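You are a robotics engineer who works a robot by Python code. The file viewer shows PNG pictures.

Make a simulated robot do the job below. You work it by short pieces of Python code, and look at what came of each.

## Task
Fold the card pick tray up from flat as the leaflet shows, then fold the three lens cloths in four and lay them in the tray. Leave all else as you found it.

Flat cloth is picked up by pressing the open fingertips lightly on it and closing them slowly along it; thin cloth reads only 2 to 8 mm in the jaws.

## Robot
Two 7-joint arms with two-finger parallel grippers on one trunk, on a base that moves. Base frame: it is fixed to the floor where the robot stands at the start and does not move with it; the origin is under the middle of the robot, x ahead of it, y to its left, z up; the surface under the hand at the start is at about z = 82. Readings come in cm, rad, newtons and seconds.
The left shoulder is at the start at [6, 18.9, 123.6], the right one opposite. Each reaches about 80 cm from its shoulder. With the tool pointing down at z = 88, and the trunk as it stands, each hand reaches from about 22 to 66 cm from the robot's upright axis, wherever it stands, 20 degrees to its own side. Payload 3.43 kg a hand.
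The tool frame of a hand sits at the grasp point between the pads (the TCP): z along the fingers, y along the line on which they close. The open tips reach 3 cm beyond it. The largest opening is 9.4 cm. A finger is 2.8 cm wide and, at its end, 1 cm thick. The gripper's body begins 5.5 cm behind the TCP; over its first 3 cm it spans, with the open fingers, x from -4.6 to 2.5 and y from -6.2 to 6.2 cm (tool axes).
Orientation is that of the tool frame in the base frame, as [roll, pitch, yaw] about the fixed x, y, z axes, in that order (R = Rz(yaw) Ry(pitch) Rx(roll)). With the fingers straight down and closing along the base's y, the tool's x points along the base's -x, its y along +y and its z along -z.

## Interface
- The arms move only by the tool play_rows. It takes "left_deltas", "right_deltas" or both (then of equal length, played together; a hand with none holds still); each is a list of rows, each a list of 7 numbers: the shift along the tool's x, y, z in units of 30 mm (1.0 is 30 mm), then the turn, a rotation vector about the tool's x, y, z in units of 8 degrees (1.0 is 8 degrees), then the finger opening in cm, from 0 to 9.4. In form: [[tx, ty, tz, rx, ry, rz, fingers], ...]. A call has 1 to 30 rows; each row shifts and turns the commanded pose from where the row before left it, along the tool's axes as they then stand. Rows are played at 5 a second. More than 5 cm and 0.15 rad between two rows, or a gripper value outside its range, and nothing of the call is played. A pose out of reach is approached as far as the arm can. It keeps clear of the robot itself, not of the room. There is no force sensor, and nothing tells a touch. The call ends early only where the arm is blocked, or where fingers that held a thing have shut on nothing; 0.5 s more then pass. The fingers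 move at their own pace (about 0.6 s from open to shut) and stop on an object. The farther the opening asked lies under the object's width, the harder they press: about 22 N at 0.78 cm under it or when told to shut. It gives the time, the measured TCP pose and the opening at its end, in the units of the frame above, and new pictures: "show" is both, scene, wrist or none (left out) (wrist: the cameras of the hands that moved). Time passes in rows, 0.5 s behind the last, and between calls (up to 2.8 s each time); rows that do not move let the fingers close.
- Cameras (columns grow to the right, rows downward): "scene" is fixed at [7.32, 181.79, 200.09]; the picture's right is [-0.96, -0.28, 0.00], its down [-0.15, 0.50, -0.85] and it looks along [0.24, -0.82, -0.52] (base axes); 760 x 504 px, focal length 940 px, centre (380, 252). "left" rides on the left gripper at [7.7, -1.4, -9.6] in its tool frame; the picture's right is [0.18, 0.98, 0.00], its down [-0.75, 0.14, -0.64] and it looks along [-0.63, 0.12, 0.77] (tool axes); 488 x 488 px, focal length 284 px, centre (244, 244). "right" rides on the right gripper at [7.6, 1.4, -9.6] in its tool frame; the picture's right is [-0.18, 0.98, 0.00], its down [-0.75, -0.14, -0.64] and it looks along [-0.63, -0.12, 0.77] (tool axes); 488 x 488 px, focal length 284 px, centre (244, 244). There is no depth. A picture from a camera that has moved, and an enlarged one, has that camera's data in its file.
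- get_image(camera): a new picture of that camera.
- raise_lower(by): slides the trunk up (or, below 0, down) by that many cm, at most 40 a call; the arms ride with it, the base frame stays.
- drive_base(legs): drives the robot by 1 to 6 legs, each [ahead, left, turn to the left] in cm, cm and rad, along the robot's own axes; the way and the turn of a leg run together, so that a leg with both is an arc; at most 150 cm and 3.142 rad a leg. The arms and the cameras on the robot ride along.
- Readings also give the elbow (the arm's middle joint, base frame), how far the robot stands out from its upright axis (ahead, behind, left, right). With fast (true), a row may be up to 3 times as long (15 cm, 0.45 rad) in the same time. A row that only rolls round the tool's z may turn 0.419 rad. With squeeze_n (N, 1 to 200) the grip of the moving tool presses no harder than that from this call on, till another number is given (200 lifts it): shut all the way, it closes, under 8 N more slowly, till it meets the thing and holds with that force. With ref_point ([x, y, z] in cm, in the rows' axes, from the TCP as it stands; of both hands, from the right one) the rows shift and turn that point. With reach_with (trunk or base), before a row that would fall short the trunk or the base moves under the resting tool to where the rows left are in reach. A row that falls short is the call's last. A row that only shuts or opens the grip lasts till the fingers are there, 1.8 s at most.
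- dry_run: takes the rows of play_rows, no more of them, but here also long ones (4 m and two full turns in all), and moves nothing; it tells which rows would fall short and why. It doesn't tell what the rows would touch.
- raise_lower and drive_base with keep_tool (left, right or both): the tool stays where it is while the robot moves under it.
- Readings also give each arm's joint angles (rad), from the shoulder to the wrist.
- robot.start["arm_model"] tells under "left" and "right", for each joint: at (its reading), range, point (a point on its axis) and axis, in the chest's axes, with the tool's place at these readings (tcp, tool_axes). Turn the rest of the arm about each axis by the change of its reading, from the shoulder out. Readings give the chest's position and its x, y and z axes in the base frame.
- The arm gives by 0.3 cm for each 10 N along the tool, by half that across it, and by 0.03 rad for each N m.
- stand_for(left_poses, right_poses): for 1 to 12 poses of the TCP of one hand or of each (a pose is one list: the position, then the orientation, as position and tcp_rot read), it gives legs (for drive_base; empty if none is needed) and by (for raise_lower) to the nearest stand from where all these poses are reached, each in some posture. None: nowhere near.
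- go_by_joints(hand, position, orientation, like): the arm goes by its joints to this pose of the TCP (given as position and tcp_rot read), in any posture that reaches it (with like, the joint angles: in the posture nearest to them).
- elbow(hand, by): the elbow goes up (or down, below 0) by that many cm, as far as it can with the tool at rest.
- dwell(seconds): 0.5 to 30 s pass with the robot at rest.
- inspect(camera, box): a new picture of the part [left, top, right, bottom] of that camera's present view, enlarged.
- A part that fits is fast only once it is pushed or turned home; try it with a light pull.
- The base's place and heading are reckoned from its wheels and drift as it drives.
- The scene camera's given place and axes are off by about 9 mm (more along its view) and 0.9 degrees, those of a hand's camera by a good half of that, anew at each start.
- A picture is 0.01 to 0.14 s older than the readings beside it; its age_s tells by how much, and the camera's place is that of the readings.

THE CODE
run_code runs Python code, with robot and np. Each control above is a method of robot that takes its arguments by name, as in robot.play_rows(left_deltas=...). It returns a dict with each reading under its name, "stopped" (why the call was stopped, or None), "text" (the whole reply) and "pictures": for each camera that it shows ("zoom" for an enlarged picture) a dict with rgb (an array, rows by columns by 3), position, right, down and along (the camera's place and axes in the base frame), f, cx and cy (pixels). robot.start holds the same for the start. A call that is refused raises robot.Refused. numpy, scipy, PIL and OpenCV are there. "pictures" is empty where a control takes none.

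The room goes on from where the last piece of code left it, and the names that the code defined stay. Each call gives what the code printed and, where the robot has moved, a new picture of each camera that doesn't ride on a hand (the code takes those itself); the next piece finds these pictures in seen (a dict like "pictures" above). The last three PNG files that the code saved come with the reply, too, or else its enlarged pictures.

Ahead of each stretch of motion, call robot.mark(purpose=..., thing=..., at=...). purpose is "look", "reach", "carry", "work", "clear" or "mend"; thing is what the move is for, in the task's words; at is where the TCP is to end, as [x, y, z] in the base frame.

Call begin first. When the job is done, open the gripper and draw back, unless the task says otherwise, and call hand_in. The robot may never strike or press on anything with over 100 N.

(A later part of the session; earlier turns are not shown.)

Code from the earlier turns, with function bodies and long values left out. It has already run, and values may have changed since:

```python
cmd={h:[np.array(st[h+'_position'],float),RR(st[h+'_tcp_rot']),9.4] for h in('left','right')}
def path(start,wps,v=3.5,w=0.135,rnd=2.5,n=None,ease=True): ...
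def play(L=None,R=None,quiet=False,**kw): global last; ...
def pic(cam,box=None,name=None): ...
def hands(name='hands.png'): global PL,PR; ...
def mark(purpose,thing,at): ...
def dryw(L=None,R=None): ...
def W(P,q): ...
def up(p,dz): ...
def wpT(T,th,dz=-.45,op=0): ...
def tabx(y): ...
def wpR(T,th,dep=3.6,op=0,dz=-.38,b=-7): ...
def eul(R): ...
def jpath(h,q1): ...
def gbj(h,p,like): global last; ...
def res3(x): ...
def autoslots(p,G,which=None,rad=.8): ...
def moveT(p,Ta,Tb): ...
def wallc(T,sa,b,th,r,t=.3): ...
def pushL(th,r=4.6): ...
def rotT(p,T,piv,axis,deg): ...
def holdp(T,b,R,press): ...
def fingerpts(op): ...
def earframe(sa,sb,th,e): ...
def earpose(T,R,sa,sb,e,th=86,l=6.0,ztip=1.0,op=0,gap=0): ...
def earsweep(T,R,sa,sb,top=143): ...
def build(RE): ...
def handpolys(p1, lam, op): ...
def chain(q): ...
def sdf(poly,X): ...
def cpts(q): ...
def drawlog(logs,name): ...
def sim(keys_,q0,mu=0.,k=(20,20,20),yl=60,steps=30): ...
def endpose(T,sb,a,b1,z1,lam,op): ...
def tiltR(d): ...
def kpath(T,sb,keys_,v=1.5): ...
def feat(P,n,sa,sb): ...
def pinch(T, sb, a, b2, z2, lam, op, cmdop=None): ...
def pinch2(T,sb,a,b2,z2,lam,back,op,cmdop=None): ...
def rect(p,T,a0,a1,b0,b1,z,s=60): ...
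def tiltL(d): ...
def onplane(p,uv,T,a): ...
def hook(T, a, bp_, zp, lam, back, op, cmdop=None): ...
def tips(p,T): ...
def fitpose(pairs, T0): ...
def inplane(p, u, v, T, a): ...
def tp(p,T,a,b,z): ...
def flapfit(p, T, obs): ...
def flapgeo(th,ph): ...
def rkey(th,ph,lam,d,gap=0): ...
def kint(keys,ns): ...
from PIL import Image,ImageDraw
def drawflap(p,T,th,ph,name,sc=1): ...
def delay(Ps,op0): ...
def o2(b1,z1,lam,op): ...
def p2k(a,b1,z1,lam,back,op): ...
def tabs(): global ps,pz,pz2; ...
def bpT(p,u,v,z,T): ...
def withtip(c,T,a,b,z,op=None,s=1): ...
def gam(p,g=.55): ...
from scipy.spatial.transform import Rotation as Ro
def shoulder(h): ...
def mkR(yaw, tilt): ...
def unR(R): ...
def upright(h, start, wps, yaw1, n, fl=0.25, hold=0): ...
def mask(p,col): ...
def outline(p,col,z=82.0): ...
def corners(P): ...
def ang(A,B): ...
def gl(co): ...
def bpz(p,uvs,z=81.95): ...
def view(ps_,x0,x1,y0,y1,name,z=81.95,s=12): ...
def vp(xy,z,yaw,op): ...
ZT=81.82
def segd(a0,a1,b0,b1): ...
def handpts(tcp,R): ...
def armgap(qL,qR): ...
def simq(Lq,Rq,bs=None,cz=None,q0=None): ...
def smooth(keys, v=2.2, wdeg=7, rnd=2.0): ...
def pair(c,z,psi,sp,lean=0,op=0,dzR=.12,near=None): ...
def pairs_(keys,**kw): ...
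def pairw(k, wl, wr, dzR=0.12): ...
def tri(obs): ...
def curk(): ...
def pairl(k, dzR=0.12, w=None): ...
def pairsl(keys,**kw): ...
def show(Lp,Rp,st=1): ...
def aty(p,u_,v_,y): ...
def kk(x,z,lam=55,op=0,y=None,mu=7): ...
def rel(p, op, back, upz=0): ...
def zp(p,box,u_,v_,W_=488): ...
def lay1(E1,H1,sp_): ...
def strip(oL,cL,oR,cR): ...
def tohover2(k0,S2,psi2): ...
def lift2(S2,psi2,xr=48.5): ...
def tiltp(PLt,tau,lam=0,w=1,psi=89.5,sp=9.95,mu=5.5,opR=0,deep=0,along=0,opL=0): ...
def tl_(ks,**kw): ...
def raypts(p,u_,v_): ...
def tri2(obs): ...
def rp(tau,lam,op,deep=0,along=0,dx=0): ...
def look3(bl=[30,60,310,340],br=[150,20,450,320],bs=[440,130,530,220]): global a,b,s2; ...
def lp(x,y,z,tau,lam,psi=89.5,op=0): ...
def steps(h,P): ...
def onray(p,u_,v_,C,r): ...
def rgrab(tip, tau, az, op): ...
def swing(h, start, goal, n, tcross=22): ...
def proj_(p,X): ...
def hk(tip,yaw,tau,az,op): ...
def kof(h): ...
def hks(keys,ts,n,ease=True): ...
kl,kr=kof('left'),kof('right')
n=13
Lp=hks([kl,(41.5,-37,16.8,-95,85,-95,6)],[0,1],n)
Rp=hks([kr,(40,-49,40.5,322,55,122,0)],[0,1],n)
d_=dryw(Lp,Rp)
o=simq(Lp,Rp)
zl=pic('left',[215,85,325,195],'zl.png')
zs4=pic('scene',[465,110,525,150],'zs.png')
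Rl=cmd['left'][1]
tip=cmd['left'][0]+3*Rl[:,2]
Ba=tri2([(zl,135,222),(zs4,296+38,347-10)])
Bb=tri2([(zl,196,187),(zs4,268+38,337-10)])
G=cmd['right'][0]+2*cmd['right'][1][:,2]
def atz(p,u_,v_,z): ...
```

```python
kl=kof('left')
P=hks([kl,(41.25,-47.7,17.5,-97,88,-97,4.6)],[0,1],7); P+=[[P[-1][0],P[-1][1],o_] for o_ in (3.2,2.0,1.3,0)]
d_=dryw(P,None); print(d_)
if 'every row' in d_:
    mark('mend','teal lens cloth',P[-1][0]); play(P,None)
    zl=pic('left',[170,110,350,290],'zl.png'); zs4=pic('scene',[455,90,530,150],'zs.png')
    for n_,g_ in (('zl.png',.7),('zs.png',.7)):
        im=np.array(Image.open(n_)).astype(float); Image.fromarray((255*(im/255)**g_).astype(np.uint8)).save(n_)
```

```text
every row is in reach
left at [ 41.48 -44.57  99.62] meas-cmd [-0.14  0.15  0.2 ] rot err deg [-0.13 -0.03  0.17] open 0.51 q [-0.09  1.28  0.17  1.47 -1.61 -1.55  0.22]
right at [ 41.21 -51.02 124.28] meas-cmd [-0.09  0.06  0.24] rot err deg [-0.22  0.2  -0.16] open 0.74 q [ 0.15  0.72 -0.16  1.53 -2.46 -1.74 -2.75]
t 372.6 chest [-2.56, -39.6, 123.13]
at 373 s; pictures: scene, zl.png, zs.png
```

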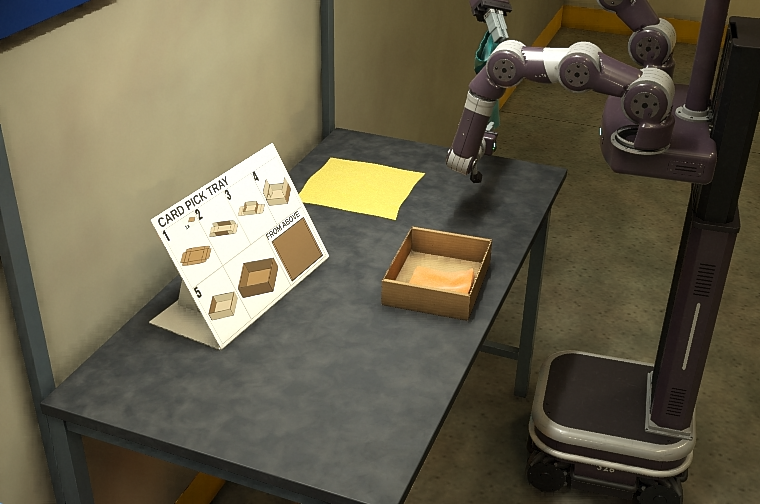

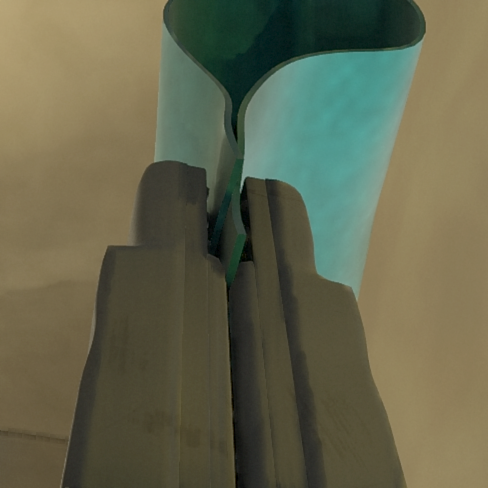

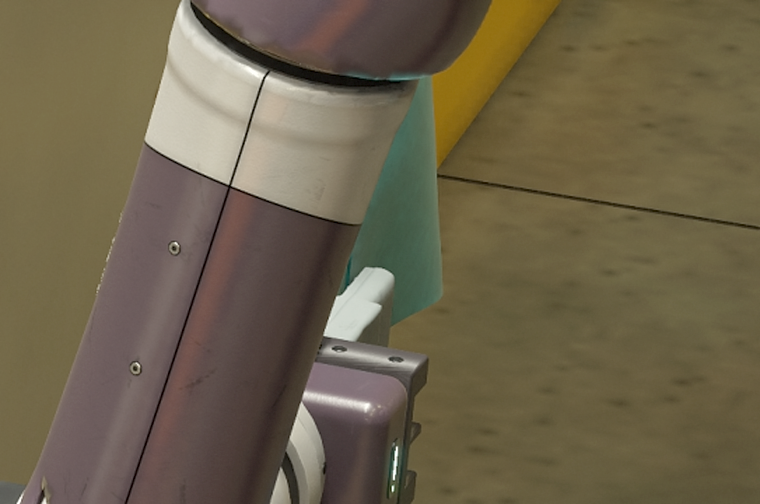

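```python
from scipy.spatial.transform import Slerp
def uv_(a): return np.array([np.cos(np.radians(a)),np.sin(np.radians(a)),0.])
UP=np.array([0,0,1.])
def frame(psi,el):
    # e: from right grip to left grip, falling by el degrees; f: level normal of the panel
    e=np.cos(np.radians(el))*uv_(psi)-np.sin(np.radians(el))*UP; f=uv_(psi-90); return np.c_[e,f,np.cross(f,e)*1.0]
def Rhem(psi,lam,te=40):
    return Ro.from_rotvec(np.cross(-UP,uv_(psi-90))*np.radians(lam)).as_matrix()@mkR(psi,te*uv_(psi)[:2])
gR=lambda p:p[0]+2*p[1][:,2]; gL=lambda p:p[0]+1.8*p[1][:,2]
R0=cmd['right'][1]; a0,b0=gR(cmd['right']),gL(cmd['left']); d0=b0-a0; D0=np.linalg.norm(d0)
el0=np.degrees(np.arcsin(-d0[2]/D0)); ps0=np.degrees(np.arctan2(d0[1],d0[0])); print(D0,el0,ps0)
S1=np.array([43,-39.5]); PS=120; e1_,f1_=uv_(PS),uv_(PS-90); E1=np.r_[S1,ZT]+5*f1_; H1=E1-16*f1_+15.5*UP; SP=23.4
Rend=Rhem(PS,30)
F0,F1=frame(90,el0),frame(PS,0)
Ar,Br=F0.T@R0,F1.T@Rend; rv=Ro.from_matrix(Br@Ar.T).as_rotvec(); print('relative turn',np.round(np.degrees(np.linalg.norm(rv))),np.round(rv/np.linalg.norm(rv),2),np.linalg.det(F0))
print(unR(Rend))
```

```text
23.765744956656587 81.95230767482384 73.19244267567221
relative turn 165.0 [1.   0.09 0.04] -0.9999999999999999
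(np.float64(131.1403721611087), array([ 0.67, 48.43]))
at 373 s; pictures: none, as the robot has not moved
```

```python
n=30; kl=kof('left'); Lp=[];Rp=[]
from scipy.interpolate import PchipInterpolator as PI
bEnd=H1+SP/2*e1_+1.2*UP
for i in range(1,n+1):
    t=i/n; s=.8*t+.2*(3*t*t-2*t**3)
    el=el0*(1-s); ps=ps0+(PS-ps0)*min(1,s*1.4); F=frame(ps,el); Fr=frame(90+(PS-90)*min(1,s*1.4),el)
    Dd=D0+(SP-D0)*s-.7*np.sin(np.pi*s)
    b=b0+(bEnd-b0)*s; a=b-F[:,0]*Dd
    Rr=Fr@Ro.from_rotvec(rv*s).as_matrix()@Ar; Rp.append([a-2*Rr[:,2],Rr,0])
    tau=float(PI([0,.5,.75,1],[kl[4],45,24,0])(s)); 
    r=b[:2]-shoulder('left'); azp=np.degrees(np.arctan2(r[1],r[0])); az=kl[5]+(azp-kl[5])*float(PI([0,.3,.62,1],[0,.45,1,1])(s))
    Rl=mkR(kl[3]+(PS-180-kl[3])*min(1,s*1.4),tau*uv_(az)[:2]); Lp.append([b-1.8*Rl[:,2],Rl,0])
print(steps('left',Lp),steps('right',Rp)); show(Lp,Rp,3); d_=dryw(Lp,Rp); print(d_)
for i in (0,7,14,21,29): print(np.round(Rp[i][0]-[0,0,ZT],1),'fingers',np.round(Rp[i][1][:,2],2),'diag',np.round(-Rp[i][1][:,0],2),np.round(Lp[i][0]-[0,0,ZT],1))
o=simq(Lp,Rp); print(np.round(o[-1][0],2),np.round(o[-1][1],2))
```

```text
(0.093, np.float64(0.66)) (0.132, np.float64(1.18))
min gaps 9.0 6.8 4.7 ikerr 47.17
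L [[-1.59, -1.5], [-1.47, -1.34], [-1.26, -1.2], [-0.96, -1.09], [-0.52, -1.01], [-0.11, -0.84], [-0.0, -0.6], [-0.0, -0.35], [-0.01, -0.1], [0.01, 0.13]]
R [[-2.48, -1.82], [-2.58, -1.99], [-2.66, -1.99], [-2.73, -1.99], [-2.78, -1.99], [-2.84, -1.99], [-2.84, -1.99], [-2.84, -1.61], [-2.84, -1.43], [-2.25, 0.94]]
right hand would fall short: row 4, 5, 6, 7, 8, 9, 10, 11, 12, 13, 14, 15, 16, 17, 18, 19, 20, 21, 22, 23, 24, 25, 26, 27, 28, 29, 30 (row 4: joint 3, 7 at its end (1 is at the shoulder); short by 0.8 cm and 0.122 rad; another posture of the arm reaches the last pose; with reach_with the robot looks for a place from which the rows are in reach)
[ 40.9 -51.6  42. ] fingers [-0.49  0.67 -0.56] diag [ 0.61 -0.19 -0.77] [ 41.2 -44.4  17.7]
[ 39.4 -55.3  38.8] fingers [-0.77  0.33 -0.55] diag [ 0.64  0.5  -0.58] [ 37.5 -42.   18.1]
[ 40.6 -57.4  33.6] fingers [-0.65  0.06 -0.76] diag [ 0.2   0.98 -0.09] [ 33.5 -39.9  18.4]
[ 42.5 -57.   26.7] fingers [-0.33  0.27 -0.9 ] diag [-0.36  0.85  0.39] [ 30.4 -37.4  18.6]
[ 39.3 -56.6  18. ] fingers [ 0.01  0.75 -0.66] diag [-0.66  0.5   0.56] [ 27.6 -34.9  18.5]
[-0.52  0.22  0.67  2.    0.    0.26 -0.53] [-2.23 -0.01  1.64  2.55 -2.22  0.94 -2.98]
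at 376 s; pictures: scene
```

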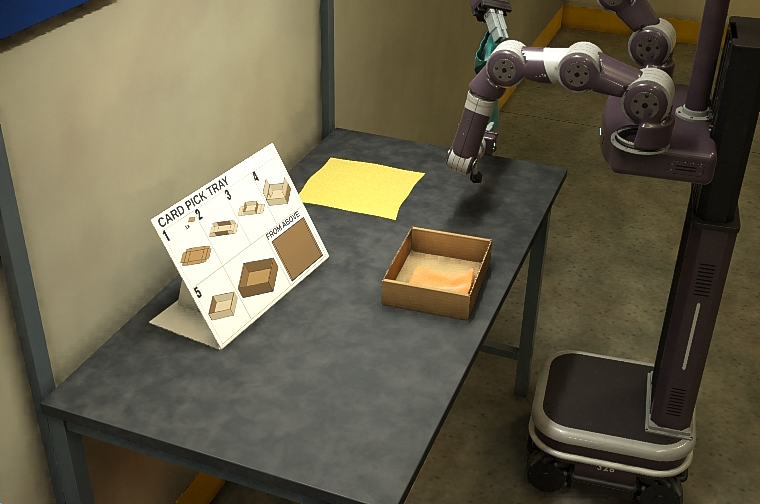

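```python
rv2=rv*(1-2*np.pi/np.linalg.norm(rv))
def build(n,mixw=.55):
    Lp=[];Rp=[]; kr=kof('right'); kr[3]%=360; ye,te=unR(Rend); ke=np.array([ye,np.linalg.norm(te),np.degrees(np.arctan2(te[1],te[0]))])
    for i in range(1,n+1):
        t=i/n; s=.85*t+.15*(3*t*t-2*t**3)
        el=el0*(1-s); ps=ps0+(PS-ps0)*min(1,s*1.4); F=frame(ps,el); Fr=frame(90+(PS-90)*s,el)
        Dd=D0+(SP-D0)*s-.8*np.sin(np.pi*s)
        b=b0+(bEnd-b0)*s; a=b-F[:,0]*Dd
        Ra=Fr@Ro.from_rotvec(rv2*s).as_matrix()@Ar
        k=kr[3:6]+(ke-kr[3:6])*s; Rb=mkR(k[0],k[1]*uv_(k[2])[:2])
        Rr=Ro.from_rotvec(mixw*Ro.from_matrix(Ra@Rb.T).as_rotvec()).as_matrix()@Rb; Rp.append([a-2*Rr[:,2],Rr,0])
        tau=float(PI([0,.5,.75,1],[kl[4],45,24,0])(s))
        r=b[:2]-shoulder('left'); azp=np.degrees(np.arctan2(r[1],r[0])); az=kl[5]+(azp-kl[5])*float(PI([0,.3,.62,1],[0,.45,1,1])(s))
        Rl=mkR(kl[3]+(PS-180-kl[3])*min(1,s*1.4),tau*uv_(az)[:2]); Lp.append([b-1.8*Rl[:,2],Rl,0])
    return Lp,Rp
Lp,Rp=build(30)
print(steps('left',Lp),steps('right',Rp)); show(Lp,Rp,3); d_=dryw(Lp,Rp); print(d_)
for i in (0,7,14,21,29): print(np.round(Rp[i][0]-[0,0,ZT],1),'fingers',np.round(Rp[i][1][:,2],2),'diag',np.round(-Rp[i][1][:,0],2),np.round(Lp[i][0]-[0,0,ZT],1))
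o=simq(Lp,Rp); print(np.round(o[-1][0],2),np.round(o[-1][1],2))
```

```text
(0.091, np.float64(0.65)) (0.124, np.float64(1.17))
min gaps 22.2 21.2 23.1 ikerr 0.0
L [[-1.58, -1.49], [-1.46, -1.34], [-1.25, -1.2], [-0.95, -1.09], [-0.51, -1.01], [-0.12, -0.84], [-0.0, -0.61], [-0.0, -0.36], [-0.01, -0.11], [0.01, 0.12]]
R [[-2.42, -1.73], [-2.34, -1.71], [-2.26, -1.66], [-2.17, -1.58], [-2.09, -1.49], [-2.01, -1.37], [-1.94, -1.24], [-1.93, -1.12], [-2.0, -1.05], [-2.09, -1.01]]
every row is in reach
[ 40.7 -51.8  41.9] fingers [-0.4   0.73 -0.55] diag [ 0.53 -0.31 -0.79] [ 41.1 -44.4  17.7]
[ 38.1 -56.5  38.4] fingers [-0.11  0.92 -0.39] diag [-0.   -0.39 -0.92] [ 37.4 -42.   18.1]
[ 38.8 -59.   32.8] fingers [ 0.2   0.91 -0.36] diag [-0.68 -0.13 -0.72] [ 33.5 -39.9  18.4]
[ 41.3 -58.   26.1] fingers [ 0.27  0.81 -0.53] diag [-0.96  0.26 -0.09] [ 30.5 -37.4  18.6]
[ 39.3 -56.6  18. ] fingers [ 0.01  0.75 -0.66] diag [-0.66  0.5   0.56] [ 27.6 -34.9  18.5]
[-0.52  0.22  0.67  2.    0.    0.26 -0.53] [ 0.36  0.62  0.67  1.49 -2.16 -1.02 -0.32]
at 379 s; pictures: scene
```

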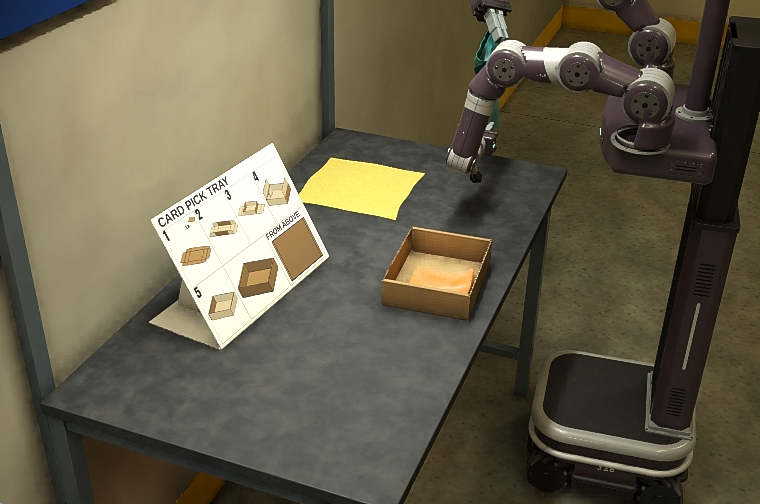

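```python
mark('mend','teal lens cloth',Rp[-1][0]); play(Lp,Rp)
zs4=pic('scene',[430,70,610,200],'zs.png'); hands('h.png')
for n_,g_ in (('h.png',.7),('zs.png',.7)):
    im=np.array(Image.open(n_)).astype(float); Image.fromarray((255*(im/255)**g_).astype(np.uint8)).save(n_)
```

```text
left at [ 27.56 -34.8  100.56] meas-cmd [-0.06  0.07  0.24] rot err deg [-0.05  0.08 -0.02] open 0.51 q [-0.53  0.47  0.22  2.28  0.01  0.17 -0.53]
right at [ 39.17 -56.53 100.14] meas-cmd [-0.13  0.1   0.29] rot err deg [ 0.08  0.05 -0.2 ] open 0.74 q [ 0.36  0.9   0.08  1.9  -2.1  -0.96 -0.43]
t 385.7 chest [-2.63, -39.67, 123.05]
at 386 s; pictures: scene, h.png, zs.png
```

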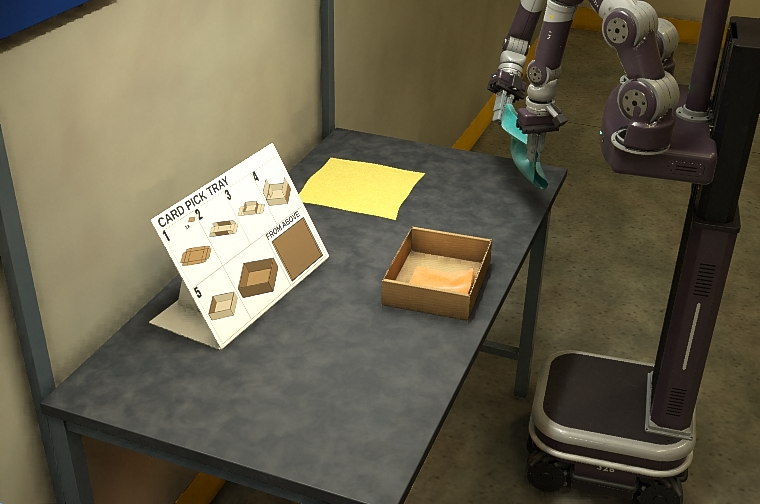

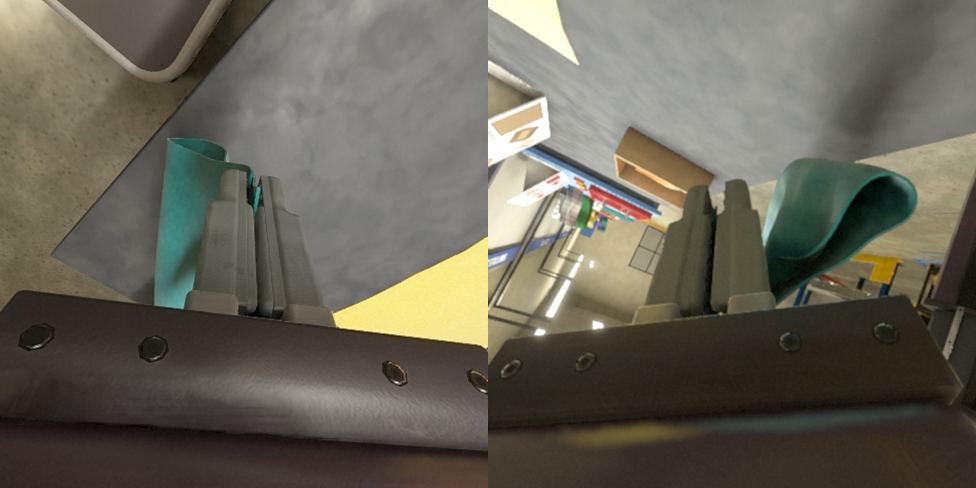

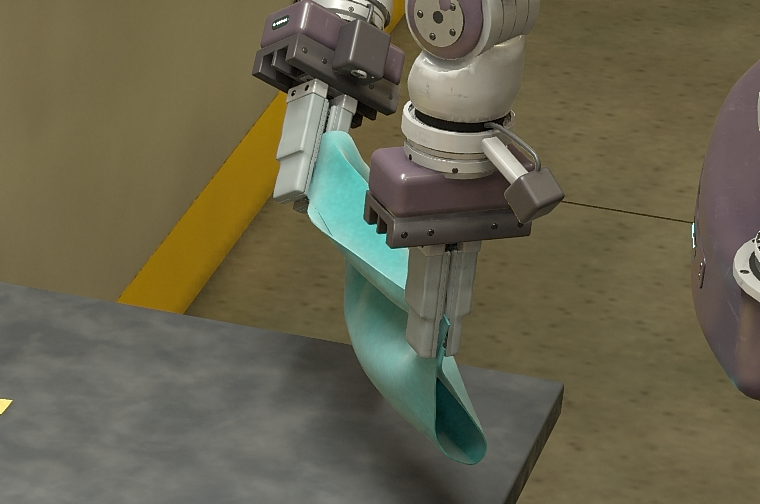

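```python
def layk(s_,zL,zR,lam,sp=23.5):
    c=H1.copy(); c[2]=ZT; c=c+s_*f1_
    Rl=mkR(PS-180,(0,0)); b=c+sp/2*e1_+(zL+1.2)*UP; Rr=Rhem(PS,lam); a=c-sp/2*e1_+(zR+1.2)*UP
    return [b-1.8*Rl[:,2],Rl,0],[a-2*Rr[:,2],Rr,0]
K=np.array([(0,15.5,15.5,30),(1.8,12,11.5,31),(8,6.3,6.3,35),(13,2.2,2.8,38),(16,1.0,1.9,38)]); f_=PI([0,.2,.58,.86,1],K,axis=0)
n=13; ss=np.arange(1,n+1)/n; ss=.7*ss+.3*(3*ss**2-2*ss**3)
PP=[layk(*f_(s)) for s in ss]; Lp=[p[0] for p in PP]; Rp=[p[1] for p in PP]
hp=handpts(Rp[-1][0],Rp[-1][1]); print('lowest right hand point',np.round(hp[hp[:,2].argmin()]-[0,0,ZT],1),np.round(Rp[-1][0]+Rp[-1][1]@[7.6,1.4,-9.6]-[0,0,ZT],1))
print(steps('left',Lp),steps('right',Rp)); d_=dryw(Lp,Rp); print(d_)
```

```text
lowest right hand point [ 57.1 -61.5   3.1] [ 56.8 -60.5   5.4]
(0.0, np.float64(2.04)) (0.021, np.float64(1.93))
every row is in reach
at 389 s; pictures: scene
```

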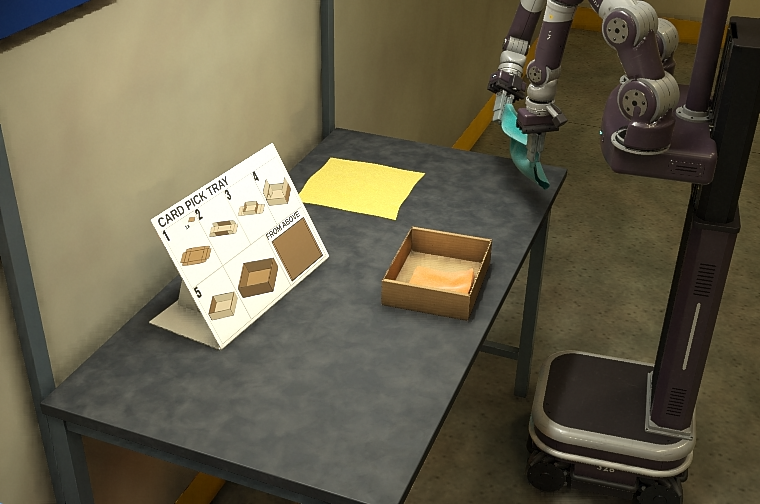

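```python
mark('mend','teal lens cloth',Lp[-1][0]); play(Lp,Rp)
zs4=pic('scene',[400,115,560,225],'zs.png'); hands('h.png')
for n_,g_ in (('h.png',.7),('zs.png',.7)):
    im=np.array(Image.open(n_)).astype(float); Image.fromarray((255*(im/255)**g_).astype(np.uint8)).save(n_)
```

```text
left at [ 41.38 -26.64  86.05] meas-cmd [-0.08  0.18  0.23] rot err deg [-0.14  0.02 -0.02] open 0.51 q [-0.15  1.04  0.23  1.68  0.02  0.19 -0.91]
right at [ 52.82 -48.67  86.34] meas-cmd [-0.21  0.09  0.21] rot err deg [-0.02  0.21  0.04] open 0.74 q [ 0.14  1.55 -0.03  1.12 -1.94 -1.03 -0.28]
t 392.1 chest [-2.56, -39.64, 123.06]
at 392 s; pictures: scene, h.png, zs.png
```

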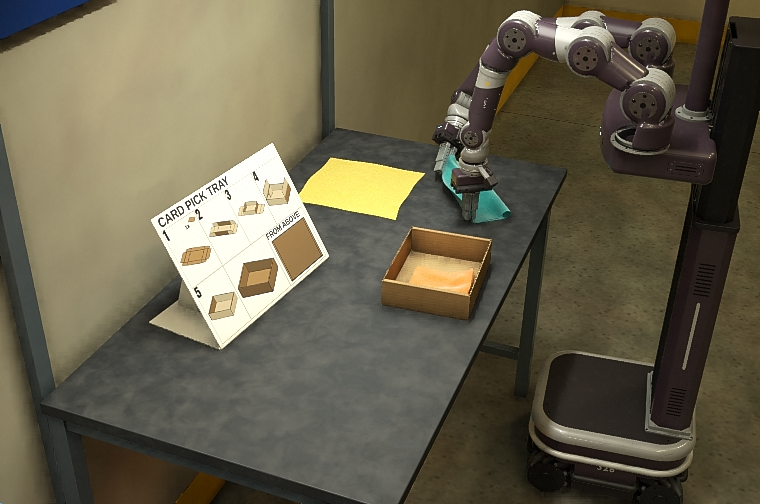

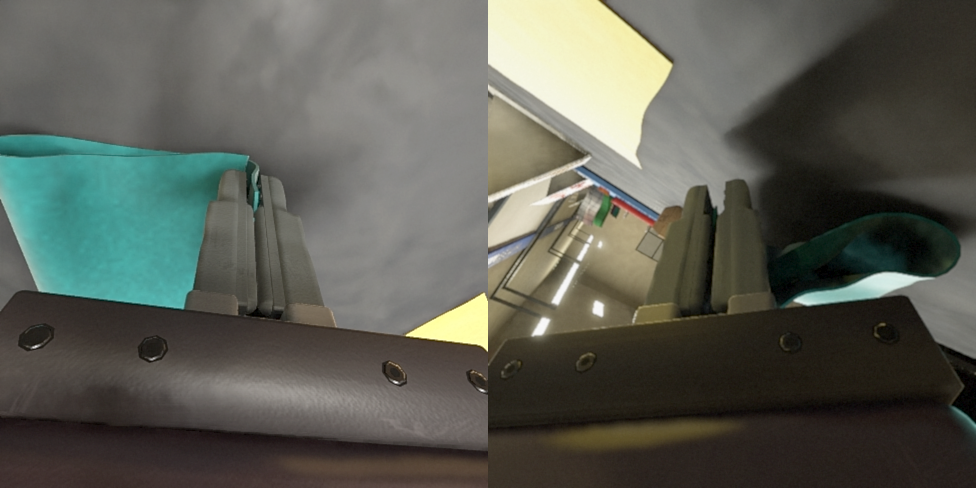

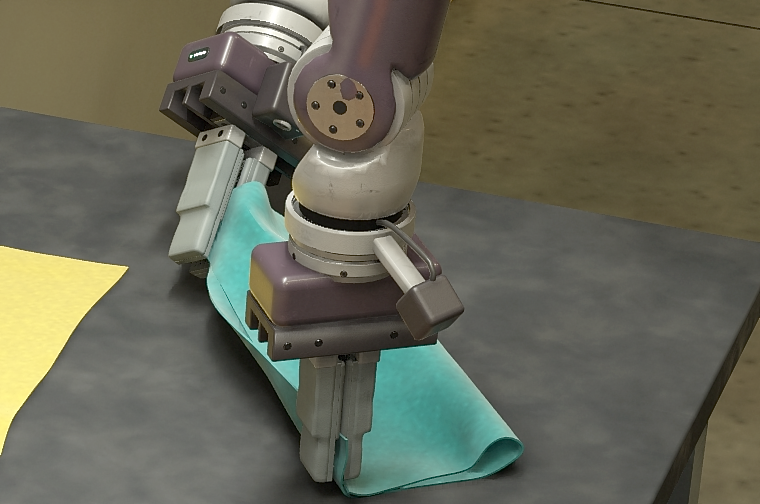

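```python
pr=cmd['right']; yv=pr[1][:,1]*np.sign(pr[1][:,1]@f1_); print(np.round(yv,2))
def rr(op,back,up): return [pr[0]+yv*(op-.7)/2-back*e1_+up*UP,pr[1],op]
Rp=[rr(1.8,0,0),rr(3.0,.5,0),rr(3.4,2.0,0),rr(3.4,3.6,.3),rr(3.4,5.0,1.3),rr(3.4,5.6,3.2)]
Rp+=upright('right',Rp[-1],[[np.array([52.5,-53,ZT+11.5]),None,4.4],[np.array([47,-48,ZT+10]),None,4.4]],112,14,fl=.45)
pl=cmd['left']
def ll(op,up): return [pl[0]+f1_*(op-.5)/2+up*UP,pl[1],op]
Lp=[list(pl)]*5+[ll(2.4,0),ll(4.2,.2),ll(4.4,1.5)]
Lp+=path(Lp[-1],[[np.array([40.5,-30,ZT+9.5]),None,4.4]],n=len(Rp)-len(Lp),v=1.6)
Lp[8:]=[[np.r_[p[0][:2],max(p[0][2],min(ZT+9.5,ZT+5.5+1.5*(i+1)))],p[1],p[2]] for i,p in enumerate(Lp[8:])]
print(len(Lp),len(Rp),steps('left',Lp),steps('right',Rp)); show(Lp,Rp,2); d_=dryw(Lp,Rp); print(d_)
```

```text
[0.68 0.39 0.62]
20 20 (0.0, np.float64(1.57)) (0.144, np.float64(1.99))
min gaps 13.5 10.4 12.1 ikerr 2.42
L [[0.0, 0.23], [0.0, 0.26], [0.0, 0.28], [0.0, 0.34], [0.0, 0.38], [0.0, 0.4], [0.0, 0.39], [0.0, 0.38], [0.0, 0.37], [0.0, 0.36]]
R [[-1.98, -1.05], [-2.06, -1.13], [-2.15, -1.24], [-2.24, -1.12], [-2.41, -0.8], [-2.77, -0.57], [-2.84, -0.31], [-2.84, -0.32], [-2.84, -0.34], [-2.84, -0.36]]
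right hand would fall short: row 12, 13, 16, 18, 20 (row 12: joint 5 at its end (1 is at the shoulder); short by 0.3 cm and 0.052 rad; another posture of the arm reaches the last pose; with reach_with the robot looks for a place from which the rows are in reach)
at 395 s; pictures: scene
```

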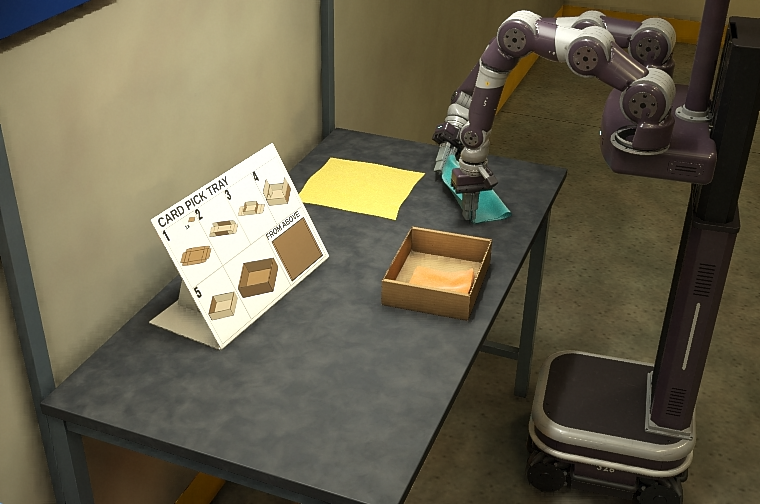

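```python
Rp=[rr(1.8,0,0),rr(3.0,.5,0),rr(3.4,2.0,0),rr(3.4,3.6,.3),rr(3.4,5.0,1.3),rr(3.4,5.6,3.2)]
y0,t0=unR(pr[1]); tp=Rp[-1][0]+3*pr[1][:,2]-[0,0,ZT]; k0=np.array([*tp,y0,np.linalg.norm(t0),np.degrees(np.arctan2(t0[1],t0[0])),3.4]); print(np.round(k0,1))
def toupright(h,k0,mid,end,yaw1,op,n1,n2,tc=36):
    out=[]; n=n1+n2; f=PI([0,n1/n,1],np.array([k0[:3],mid,end]),axis=0); t0=k0[4]*uv_(k0[5])[:2]
    for i in range(1,n+1):
        p=f(i/n); r=p[:2]-shoulder(h); r/=np.linalg.norm(r)
        t=t0+(tc*r-t0)*i/n1 if i<=n1 else tc*r*(1-(i-n1)/n2)
        R=mkR(k0[3]+(yaw1-k0[3])*i/n,t); out.append([p+[0,0,ZT]-3*R[:,2],R,k0[6]+(op-k0[6])*i/n])
    return out
Rp+=toupright('right',k0,(53,-52,9),(47,-48,7),112,4.4,8,5)
Lp=[list(pl)]*5+[ll(2.4,0),ll(4.2,.2),ll(4.4,1.5)]; m=len(Rp)-len(Lp); a_=Lp[-1][0].copy()
for i in range(1,m+1):
    t=i/m; Lp.append([np.r_[a_[:2]+(np.array([40.5,-30])-a_[:2])*t**1.5,a_[2]+(ZT+10-a_[2])*(1-(1-t)**2.5)],pl[1],4.4])
print(len(Lp),len(Rp),steps('left',Lp),steps('right',Rp)); show(Lp,Rp,2); d_=dryw(Lp,Rp); print(d_)
if 'every row' in d_ and steps('right',Rp)[0]<.15:
    mark('clear','teal lens cloth',Rp[-1][0]); play(Lp,Rp)
    zs4=pic('scene',[400,115,560,225],'zs.png'); hands('h.png')
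```

```text
[ 57.  -50.7   6.5 134.3  52.9  83.7   3.4]
19 19 (0.0, np.float64(1.3)) (0.13, np.float64(1.99))
min gaps 12.1 9.7 11.0 ikerr 0.0
L [[0.0, 0.23], [0.0, 0.26], [0.0, 0.28], [0.0, 0.34], [0.0, 0.37], [0.0, 0.38], [0.0, 0.39], [0.0, 0.39], [0.0, 0.38], [0.0, 0.37]]
R [[-1.98, -1.05], [-2.06, -1.13], [-2.15, -1.24], [-2.17, -1.1], [-2.1, -0.76], [-1.85, -0.42], [-1.42, -0.14], [-0.0, -0.08], [0.0, 0.24], [0.0, 0.58]]
every row is in reach
left at [ 40.45 -29.79  92.  ] meas-cmd [-0.05  0.21  0.18] rot err deg [-0.05 -0.26 -0.14] open 4.5 q [-0.25  0.86  0.22  1.8  -0.01  0.26 -0.8 ]
right at [ 46.78 -47.84  92.04] meas-cmd [-0.22  0.16  0.22] rot err deg [-0.18  0.15 -0.18] open 4.34 q [-0.24  0.87  0.4   1.36 -0.    0.51 -1.71]
t 402.4 chest [-2.54, -39.54, 123.05]
at 402 s; pictures: scene, zs.png, h.png
```

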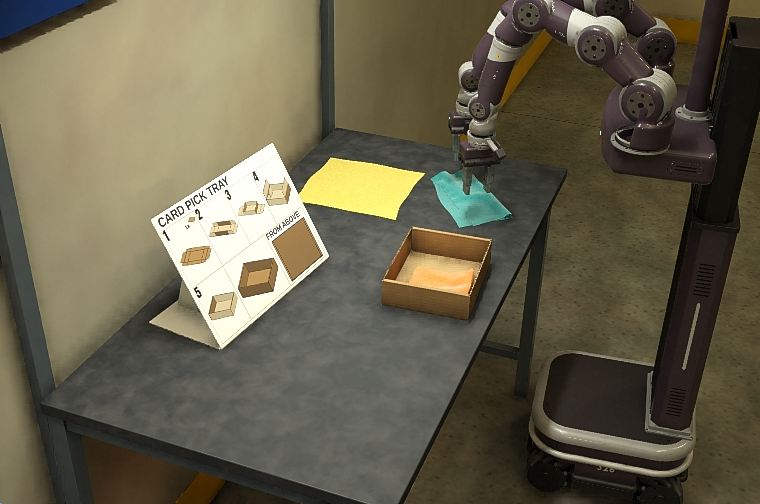

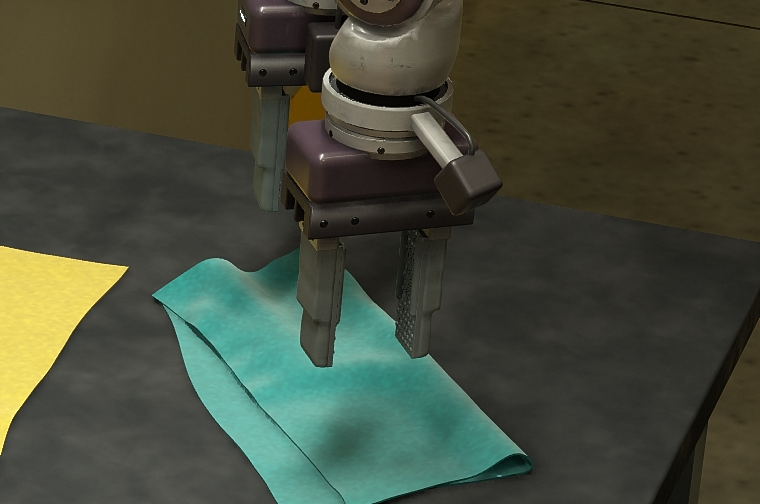

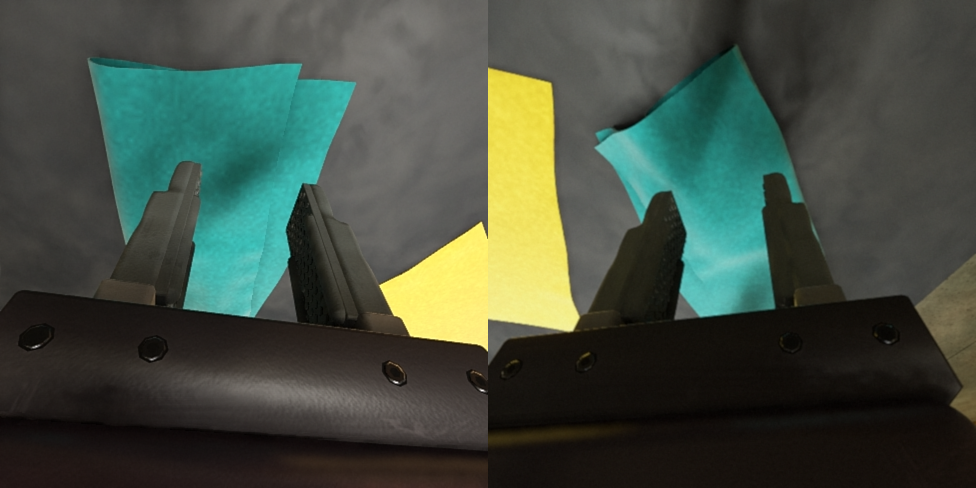

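```python
view([PL,PR],26,62,-58,-18,'v.png',z=82.2,s=13)
print('L top',bpz(PL,[(302,64)],82.3),'L low',bpz(PL,[(356,82)],82.0),'closed',bpz(PL,[(88,58)],82.8))
print('R',bpz(PR,[(594-488,148)],82.6),bpz(PR,[(595-488,133)],82.1),'closed',bpz(PR,[(736-488,44)],82.5))
zr5=pic('right',[80,25,300,245],'zr.png'); zs4=pic('scene',[420,155,530,235],'zs.png')
```

```text
L top [[ 39.73 -24.19]] L low [[ 42.86 -22.71]] closed [[ 30.77 -31.56]]
R [[ 55.62 -46.69]] [[ 55.64 -47.53]] closed [[ 47.39 -54.21]]
at 402 s; pictures: v.png, zr.png, zs.png
```

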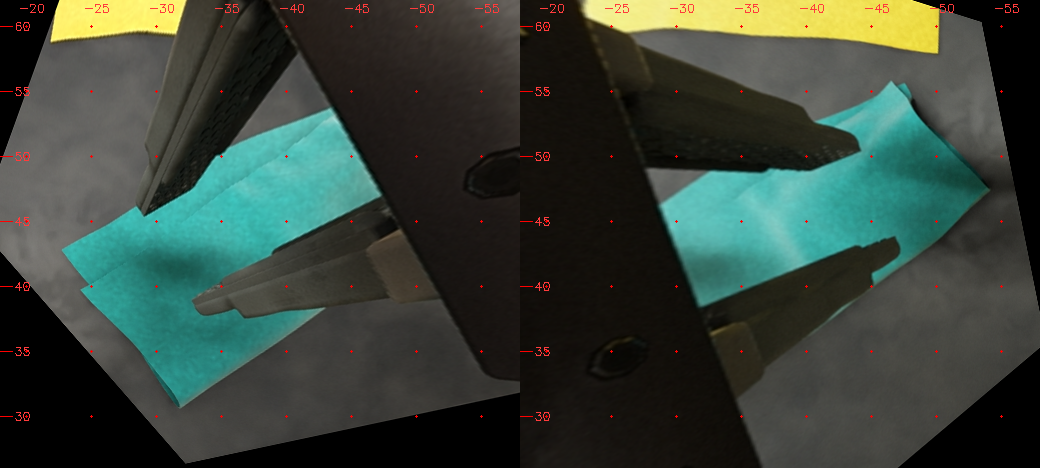

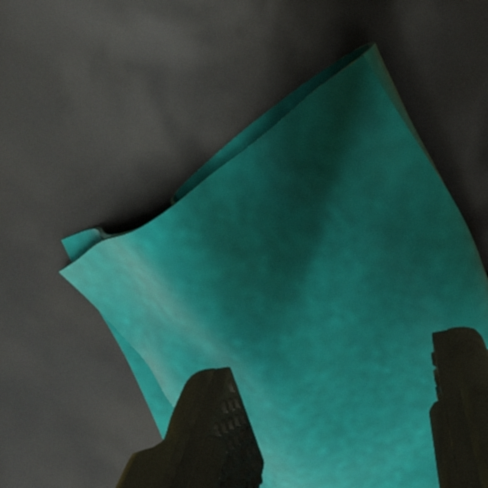

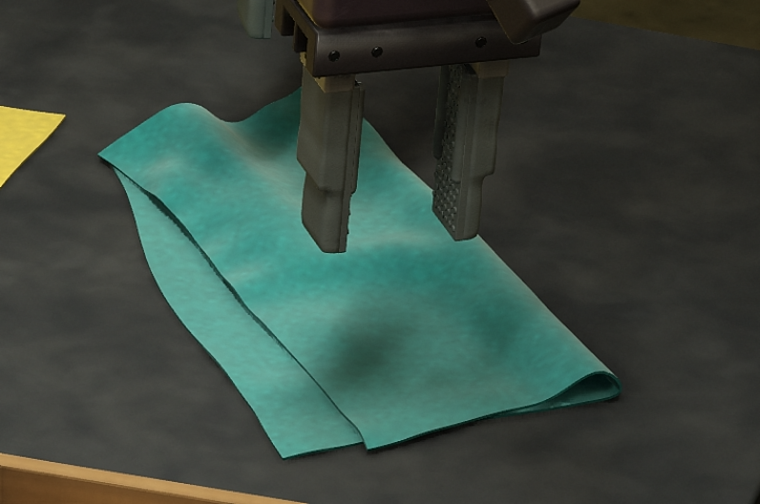

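```python
import types,linecache
fs=[(k,v.__code__.co_filename,v.__code__.co_firstlineno) for k,v in list(globals().items()) if isinstance(v,types.FunctionType) and v.__module__ in (None,'__main__',globals().get('__name__'))]
print([(k,f) for k,f,l in fs][-75:])
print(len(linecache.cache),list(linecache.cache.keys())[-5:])
```

```text
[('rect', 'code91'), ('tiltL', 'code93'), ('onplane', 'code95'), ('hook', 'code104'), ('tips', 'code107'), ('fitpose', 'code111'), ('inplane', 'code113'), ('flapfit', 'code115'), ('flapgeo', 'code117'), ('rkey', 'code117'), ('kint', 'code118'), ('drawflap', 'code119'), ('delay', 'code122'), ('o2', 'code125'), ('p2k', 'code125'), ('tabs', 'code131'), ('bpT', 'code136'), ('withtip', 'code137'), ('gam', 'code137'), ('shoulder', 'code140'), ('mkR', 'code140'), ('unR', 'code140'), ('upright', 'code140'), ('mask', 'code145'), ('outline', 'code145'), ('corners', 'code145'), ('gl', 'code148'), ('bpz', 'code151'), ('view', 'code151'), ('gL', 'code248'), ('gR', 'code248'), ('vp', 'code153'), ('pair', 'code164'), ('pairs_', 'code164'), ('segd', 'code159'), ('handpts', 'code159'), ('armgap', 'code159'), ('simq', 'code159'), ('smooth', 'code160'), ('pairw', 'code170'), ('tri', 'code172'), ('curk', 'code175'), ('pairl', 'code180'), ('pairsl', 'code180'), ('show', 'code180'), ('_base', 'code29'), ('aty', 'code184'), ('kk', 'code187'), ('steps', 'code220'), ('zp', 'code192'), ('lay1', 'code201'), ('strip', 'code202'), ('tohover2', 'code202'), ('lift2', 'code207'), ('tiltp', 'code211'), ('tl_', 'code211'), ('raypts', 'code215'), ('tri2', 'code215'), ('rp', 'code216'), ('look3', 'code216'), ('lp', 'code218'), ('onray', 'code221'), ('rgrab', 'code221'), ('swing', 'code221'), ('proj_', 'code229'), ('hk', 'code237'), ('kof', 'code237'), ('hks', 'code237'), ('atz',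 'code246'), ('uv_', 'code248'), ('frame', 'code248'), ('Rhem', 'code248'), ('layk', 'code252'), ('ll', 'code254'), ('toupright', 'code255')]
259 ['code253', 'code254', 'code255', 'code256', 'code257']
at 402 s; pictures: none, as the robot has not moved
```

```python
cL=np.array([30.77,-31.56]); cR=np.array([47.39,-54.21]); ee=(cL-cR)/np.linalg.norm(cL-cR); ff=np.array([ee[1],-ee[0]]); ae=np.degrees(np.arctan2(ee[1],ee[0])); print(ae)
def stroke(s_,zL,zR=None,op=5.0):
    zR=zL+.12 if zR is None else zR
    return vp(cL-5.5*ee+s_*ff,ZT+3+zL,ae-270,op),vp(cL-20.5*ee+s_*ff,ZT+3+zR,ae-90,op)
a_,b_=stroke(1.9,2.6)
Lp=path(cmd['left'],[a_],n=13); Rp=path(cmd['right'],[b_],n=13)
print(len(Lp),len(Rp),steps('left',Lp),steps('right',Rp)); show(Lp,Rp,3); d_=dryw(Lp,Rp); print(d_)
```

```text
126.2702840827974
13 13 (0.122, np.float64(0.68)) (0.11, np.float64(0.42))
min gaps 7.9 5.4 6.9 ikerr 0.0
L [[0.0, 0.29], [0.0, 0.29], [0.0, 0.26], [0.0, 0.23], [0.0, 0.2]]
R [[0.0, 0.54], [0.0, 0.54], [0.0, 0.52], [0.0, 0.49], [0.0, 0.46]]
every row is in reach
at 402 s; pictures: scene
```

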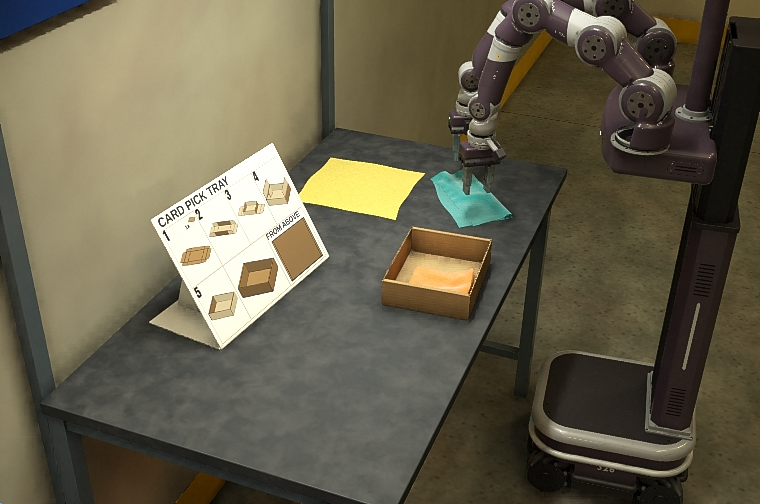

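```python
PP=[stroke(1.9,z) for z in (1.5,.8,.38)]
Lp+=[p[0] for p in PP]; Rp+=[p[1] for p in PP]
mark('mend','teal lens cloth',Lp[-1][0]); play(Lp,Rp)
zs4=pic('scene',[420,155,530,235],'zs.png'); hands('h.png')
```

```text
left at [ 35.5  -34.66  85.37] meas-cmd [-0.06  0.21  0.17] rot err deg [ 0.3  -0.06 -0.23] open 4.78 q [-0.41  0.98  0.33  1.75 -0.07  0.08 -2.04]
right at [ 44.25 -46.92  85.52] meas-cmd [-0.18  0.04  0.2 ] rot err deg [-0.1   0.07 -0.08] open 4.94 q [-0.27  0.99  0.47  1.32 -0.    0.37 -0.35]
t 406.6 chest [-2.58, -39.58, 123.05]
at 407 s; pictures: scene, zs.png, h.png
```

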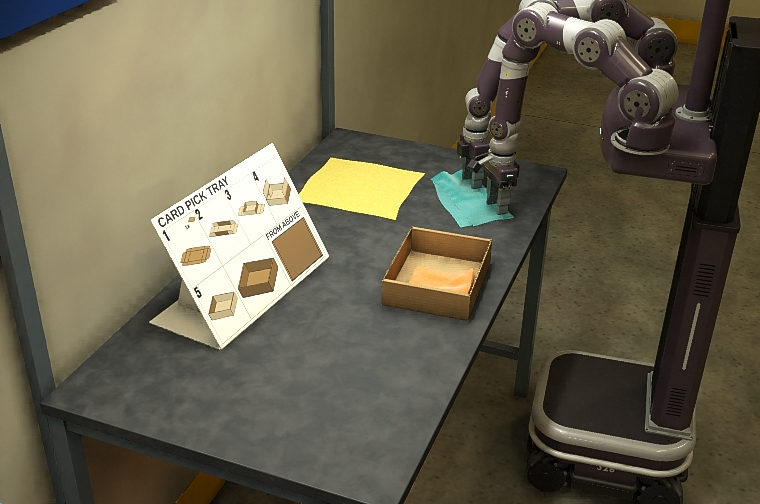

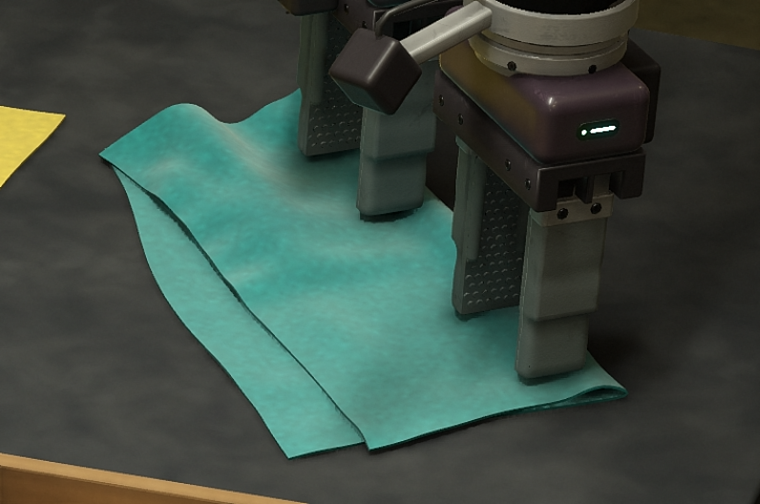

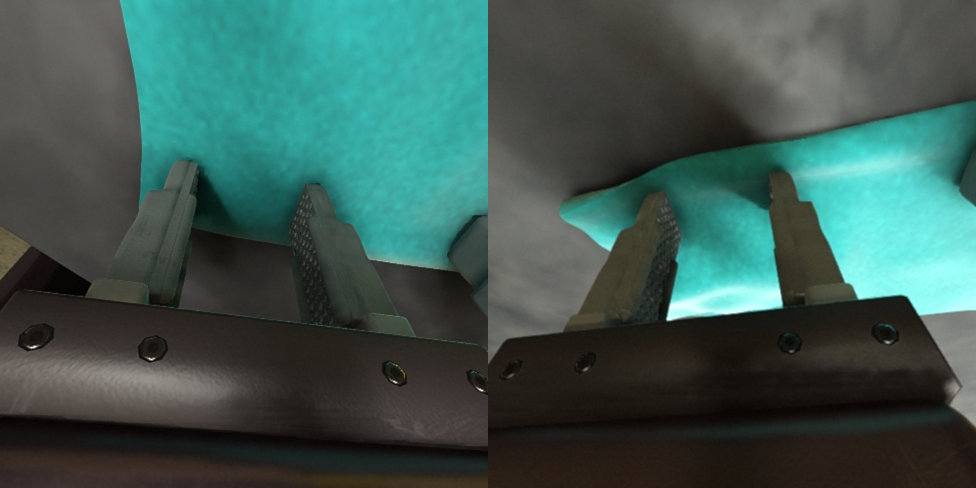

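```python
Lp=[stroke(1.9+s,.36)[0] for s in np.linspace(0,3.3,6)[1:]]; Rp=[stroke(1.9+s,.36)[1] for s in np.linspace(0,2.7,6)[1:]]
mark('mend','teal lens cloth',Lp[-1][0]); play(Lp,Rp)
zs4=pic('scene',[420,155,530,235],'zs.png'); hands('h.png')
```

```text
left at [ 38.14 -32.72  85.33] meas-cmd [-0.08  0.2   0.15] rot err deg [ 0.23  0.03 -0.23] open 4.78 q [-0.34  1.01  0.3   1.69 -0.04  0.14 -2.14]
right at [ 46.45 -45.33  85.51] meas-cmd [-0.16  0.04  0.21] rot err deg [-0.1   0.07 -0.08] open 4.93 q [-0.29  1.06  0.41  1.22 -0.    0.45 -0.33]
t 408.1 chest [-2.55, -39.56, 123.05]
at 408 s; pictures: scene, zs.png, h.png
```

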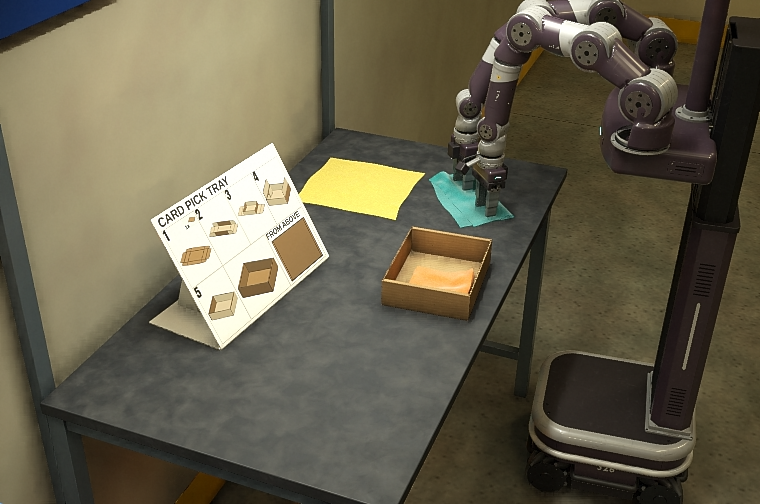

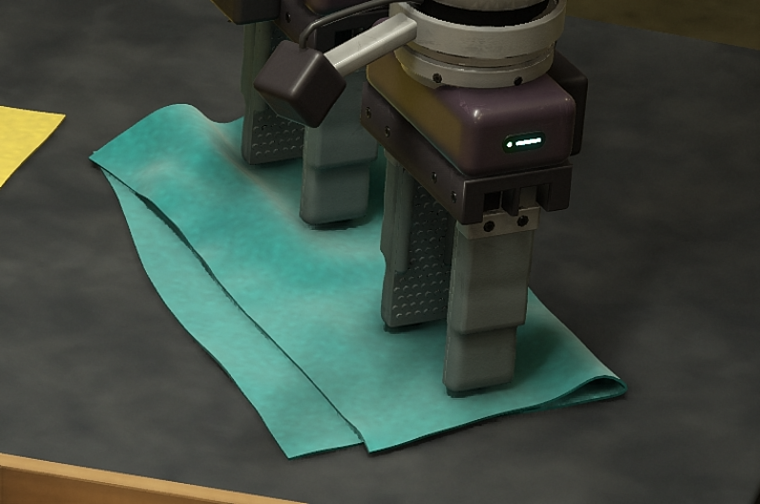

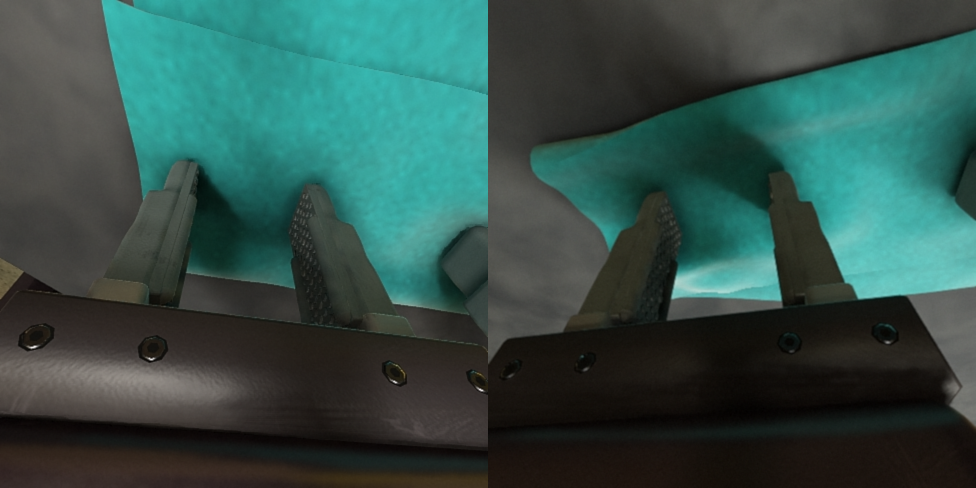

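```python
Lp=[stroke(6.6,.4)[0],stroke(8.0,.4)[0],stroke(8.6,.25)[0],stroke(8.6,.08)[0],stroke(8.6,-.02)[0]]
Rp=[stroke(s,.36)[1] for s in (5.7,6.8,7.8,8.6,9.0)]
mark('mend','teal lens cloth',Lp[-1][0]); play(Lp,Rp)
za=pic('scene',[420,155,530,235]); La=pic('left')
Lp=[stroke(s,-.02)[0] for s in (9.0,9.6,10.2)]; play(Lp,None)
zb=pic('scene',[420,155,530,235]); Lb=pic('left')
Image.fromarray(np.vstack([za['rgb'],zb['rgb']])).save('zs.png'); Image.fromarray(np.hstack([La['rgb'],Lb['rgb']])).save('h.png')
```

```text
left at [ 40.92 -30.74  85.02] meas-cmd [-0.04  0.17  0.22] rot err deg [ 0.33  0.1  -0.23] open 4.78 q [-0.27  1.06  0.27  1.61 -0.02  0.21 -2.23]
right at [ 49.97 -42.69  85.44] meas-cmd [-0.18  0.07  0.14] rot err deg [-0.1   0.07 -0.08] open 4.93 q [-0.32  1.2   0.3   1.03 -0.    0.6  -0.3 ]
t 409.6 chest [-2.56, -39.56, 123.05]
left at [ 42.09 -29.76  85.02] meas-cmd [-0.16  0.2   0.22] rot err deg [ 0.17  0.12 -0.29] open 4.78 q [-0.23  1.07  0.25  1.58 -0.01  0.24 -2.27]
right at [ 49.95 -42.7   85.45] meas-cmd [-0.2   0.06  0.15] rot err deg [-0.14  0.04 -0.08] open 4.93 q [-0.32  1.2   0.3   1.03 -0.    0.6  -0.3 ]
t 410.8 chest [-2.59, -39.56, 123.05]
at 411 s; pictures: scene, zs.png, h.png
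```

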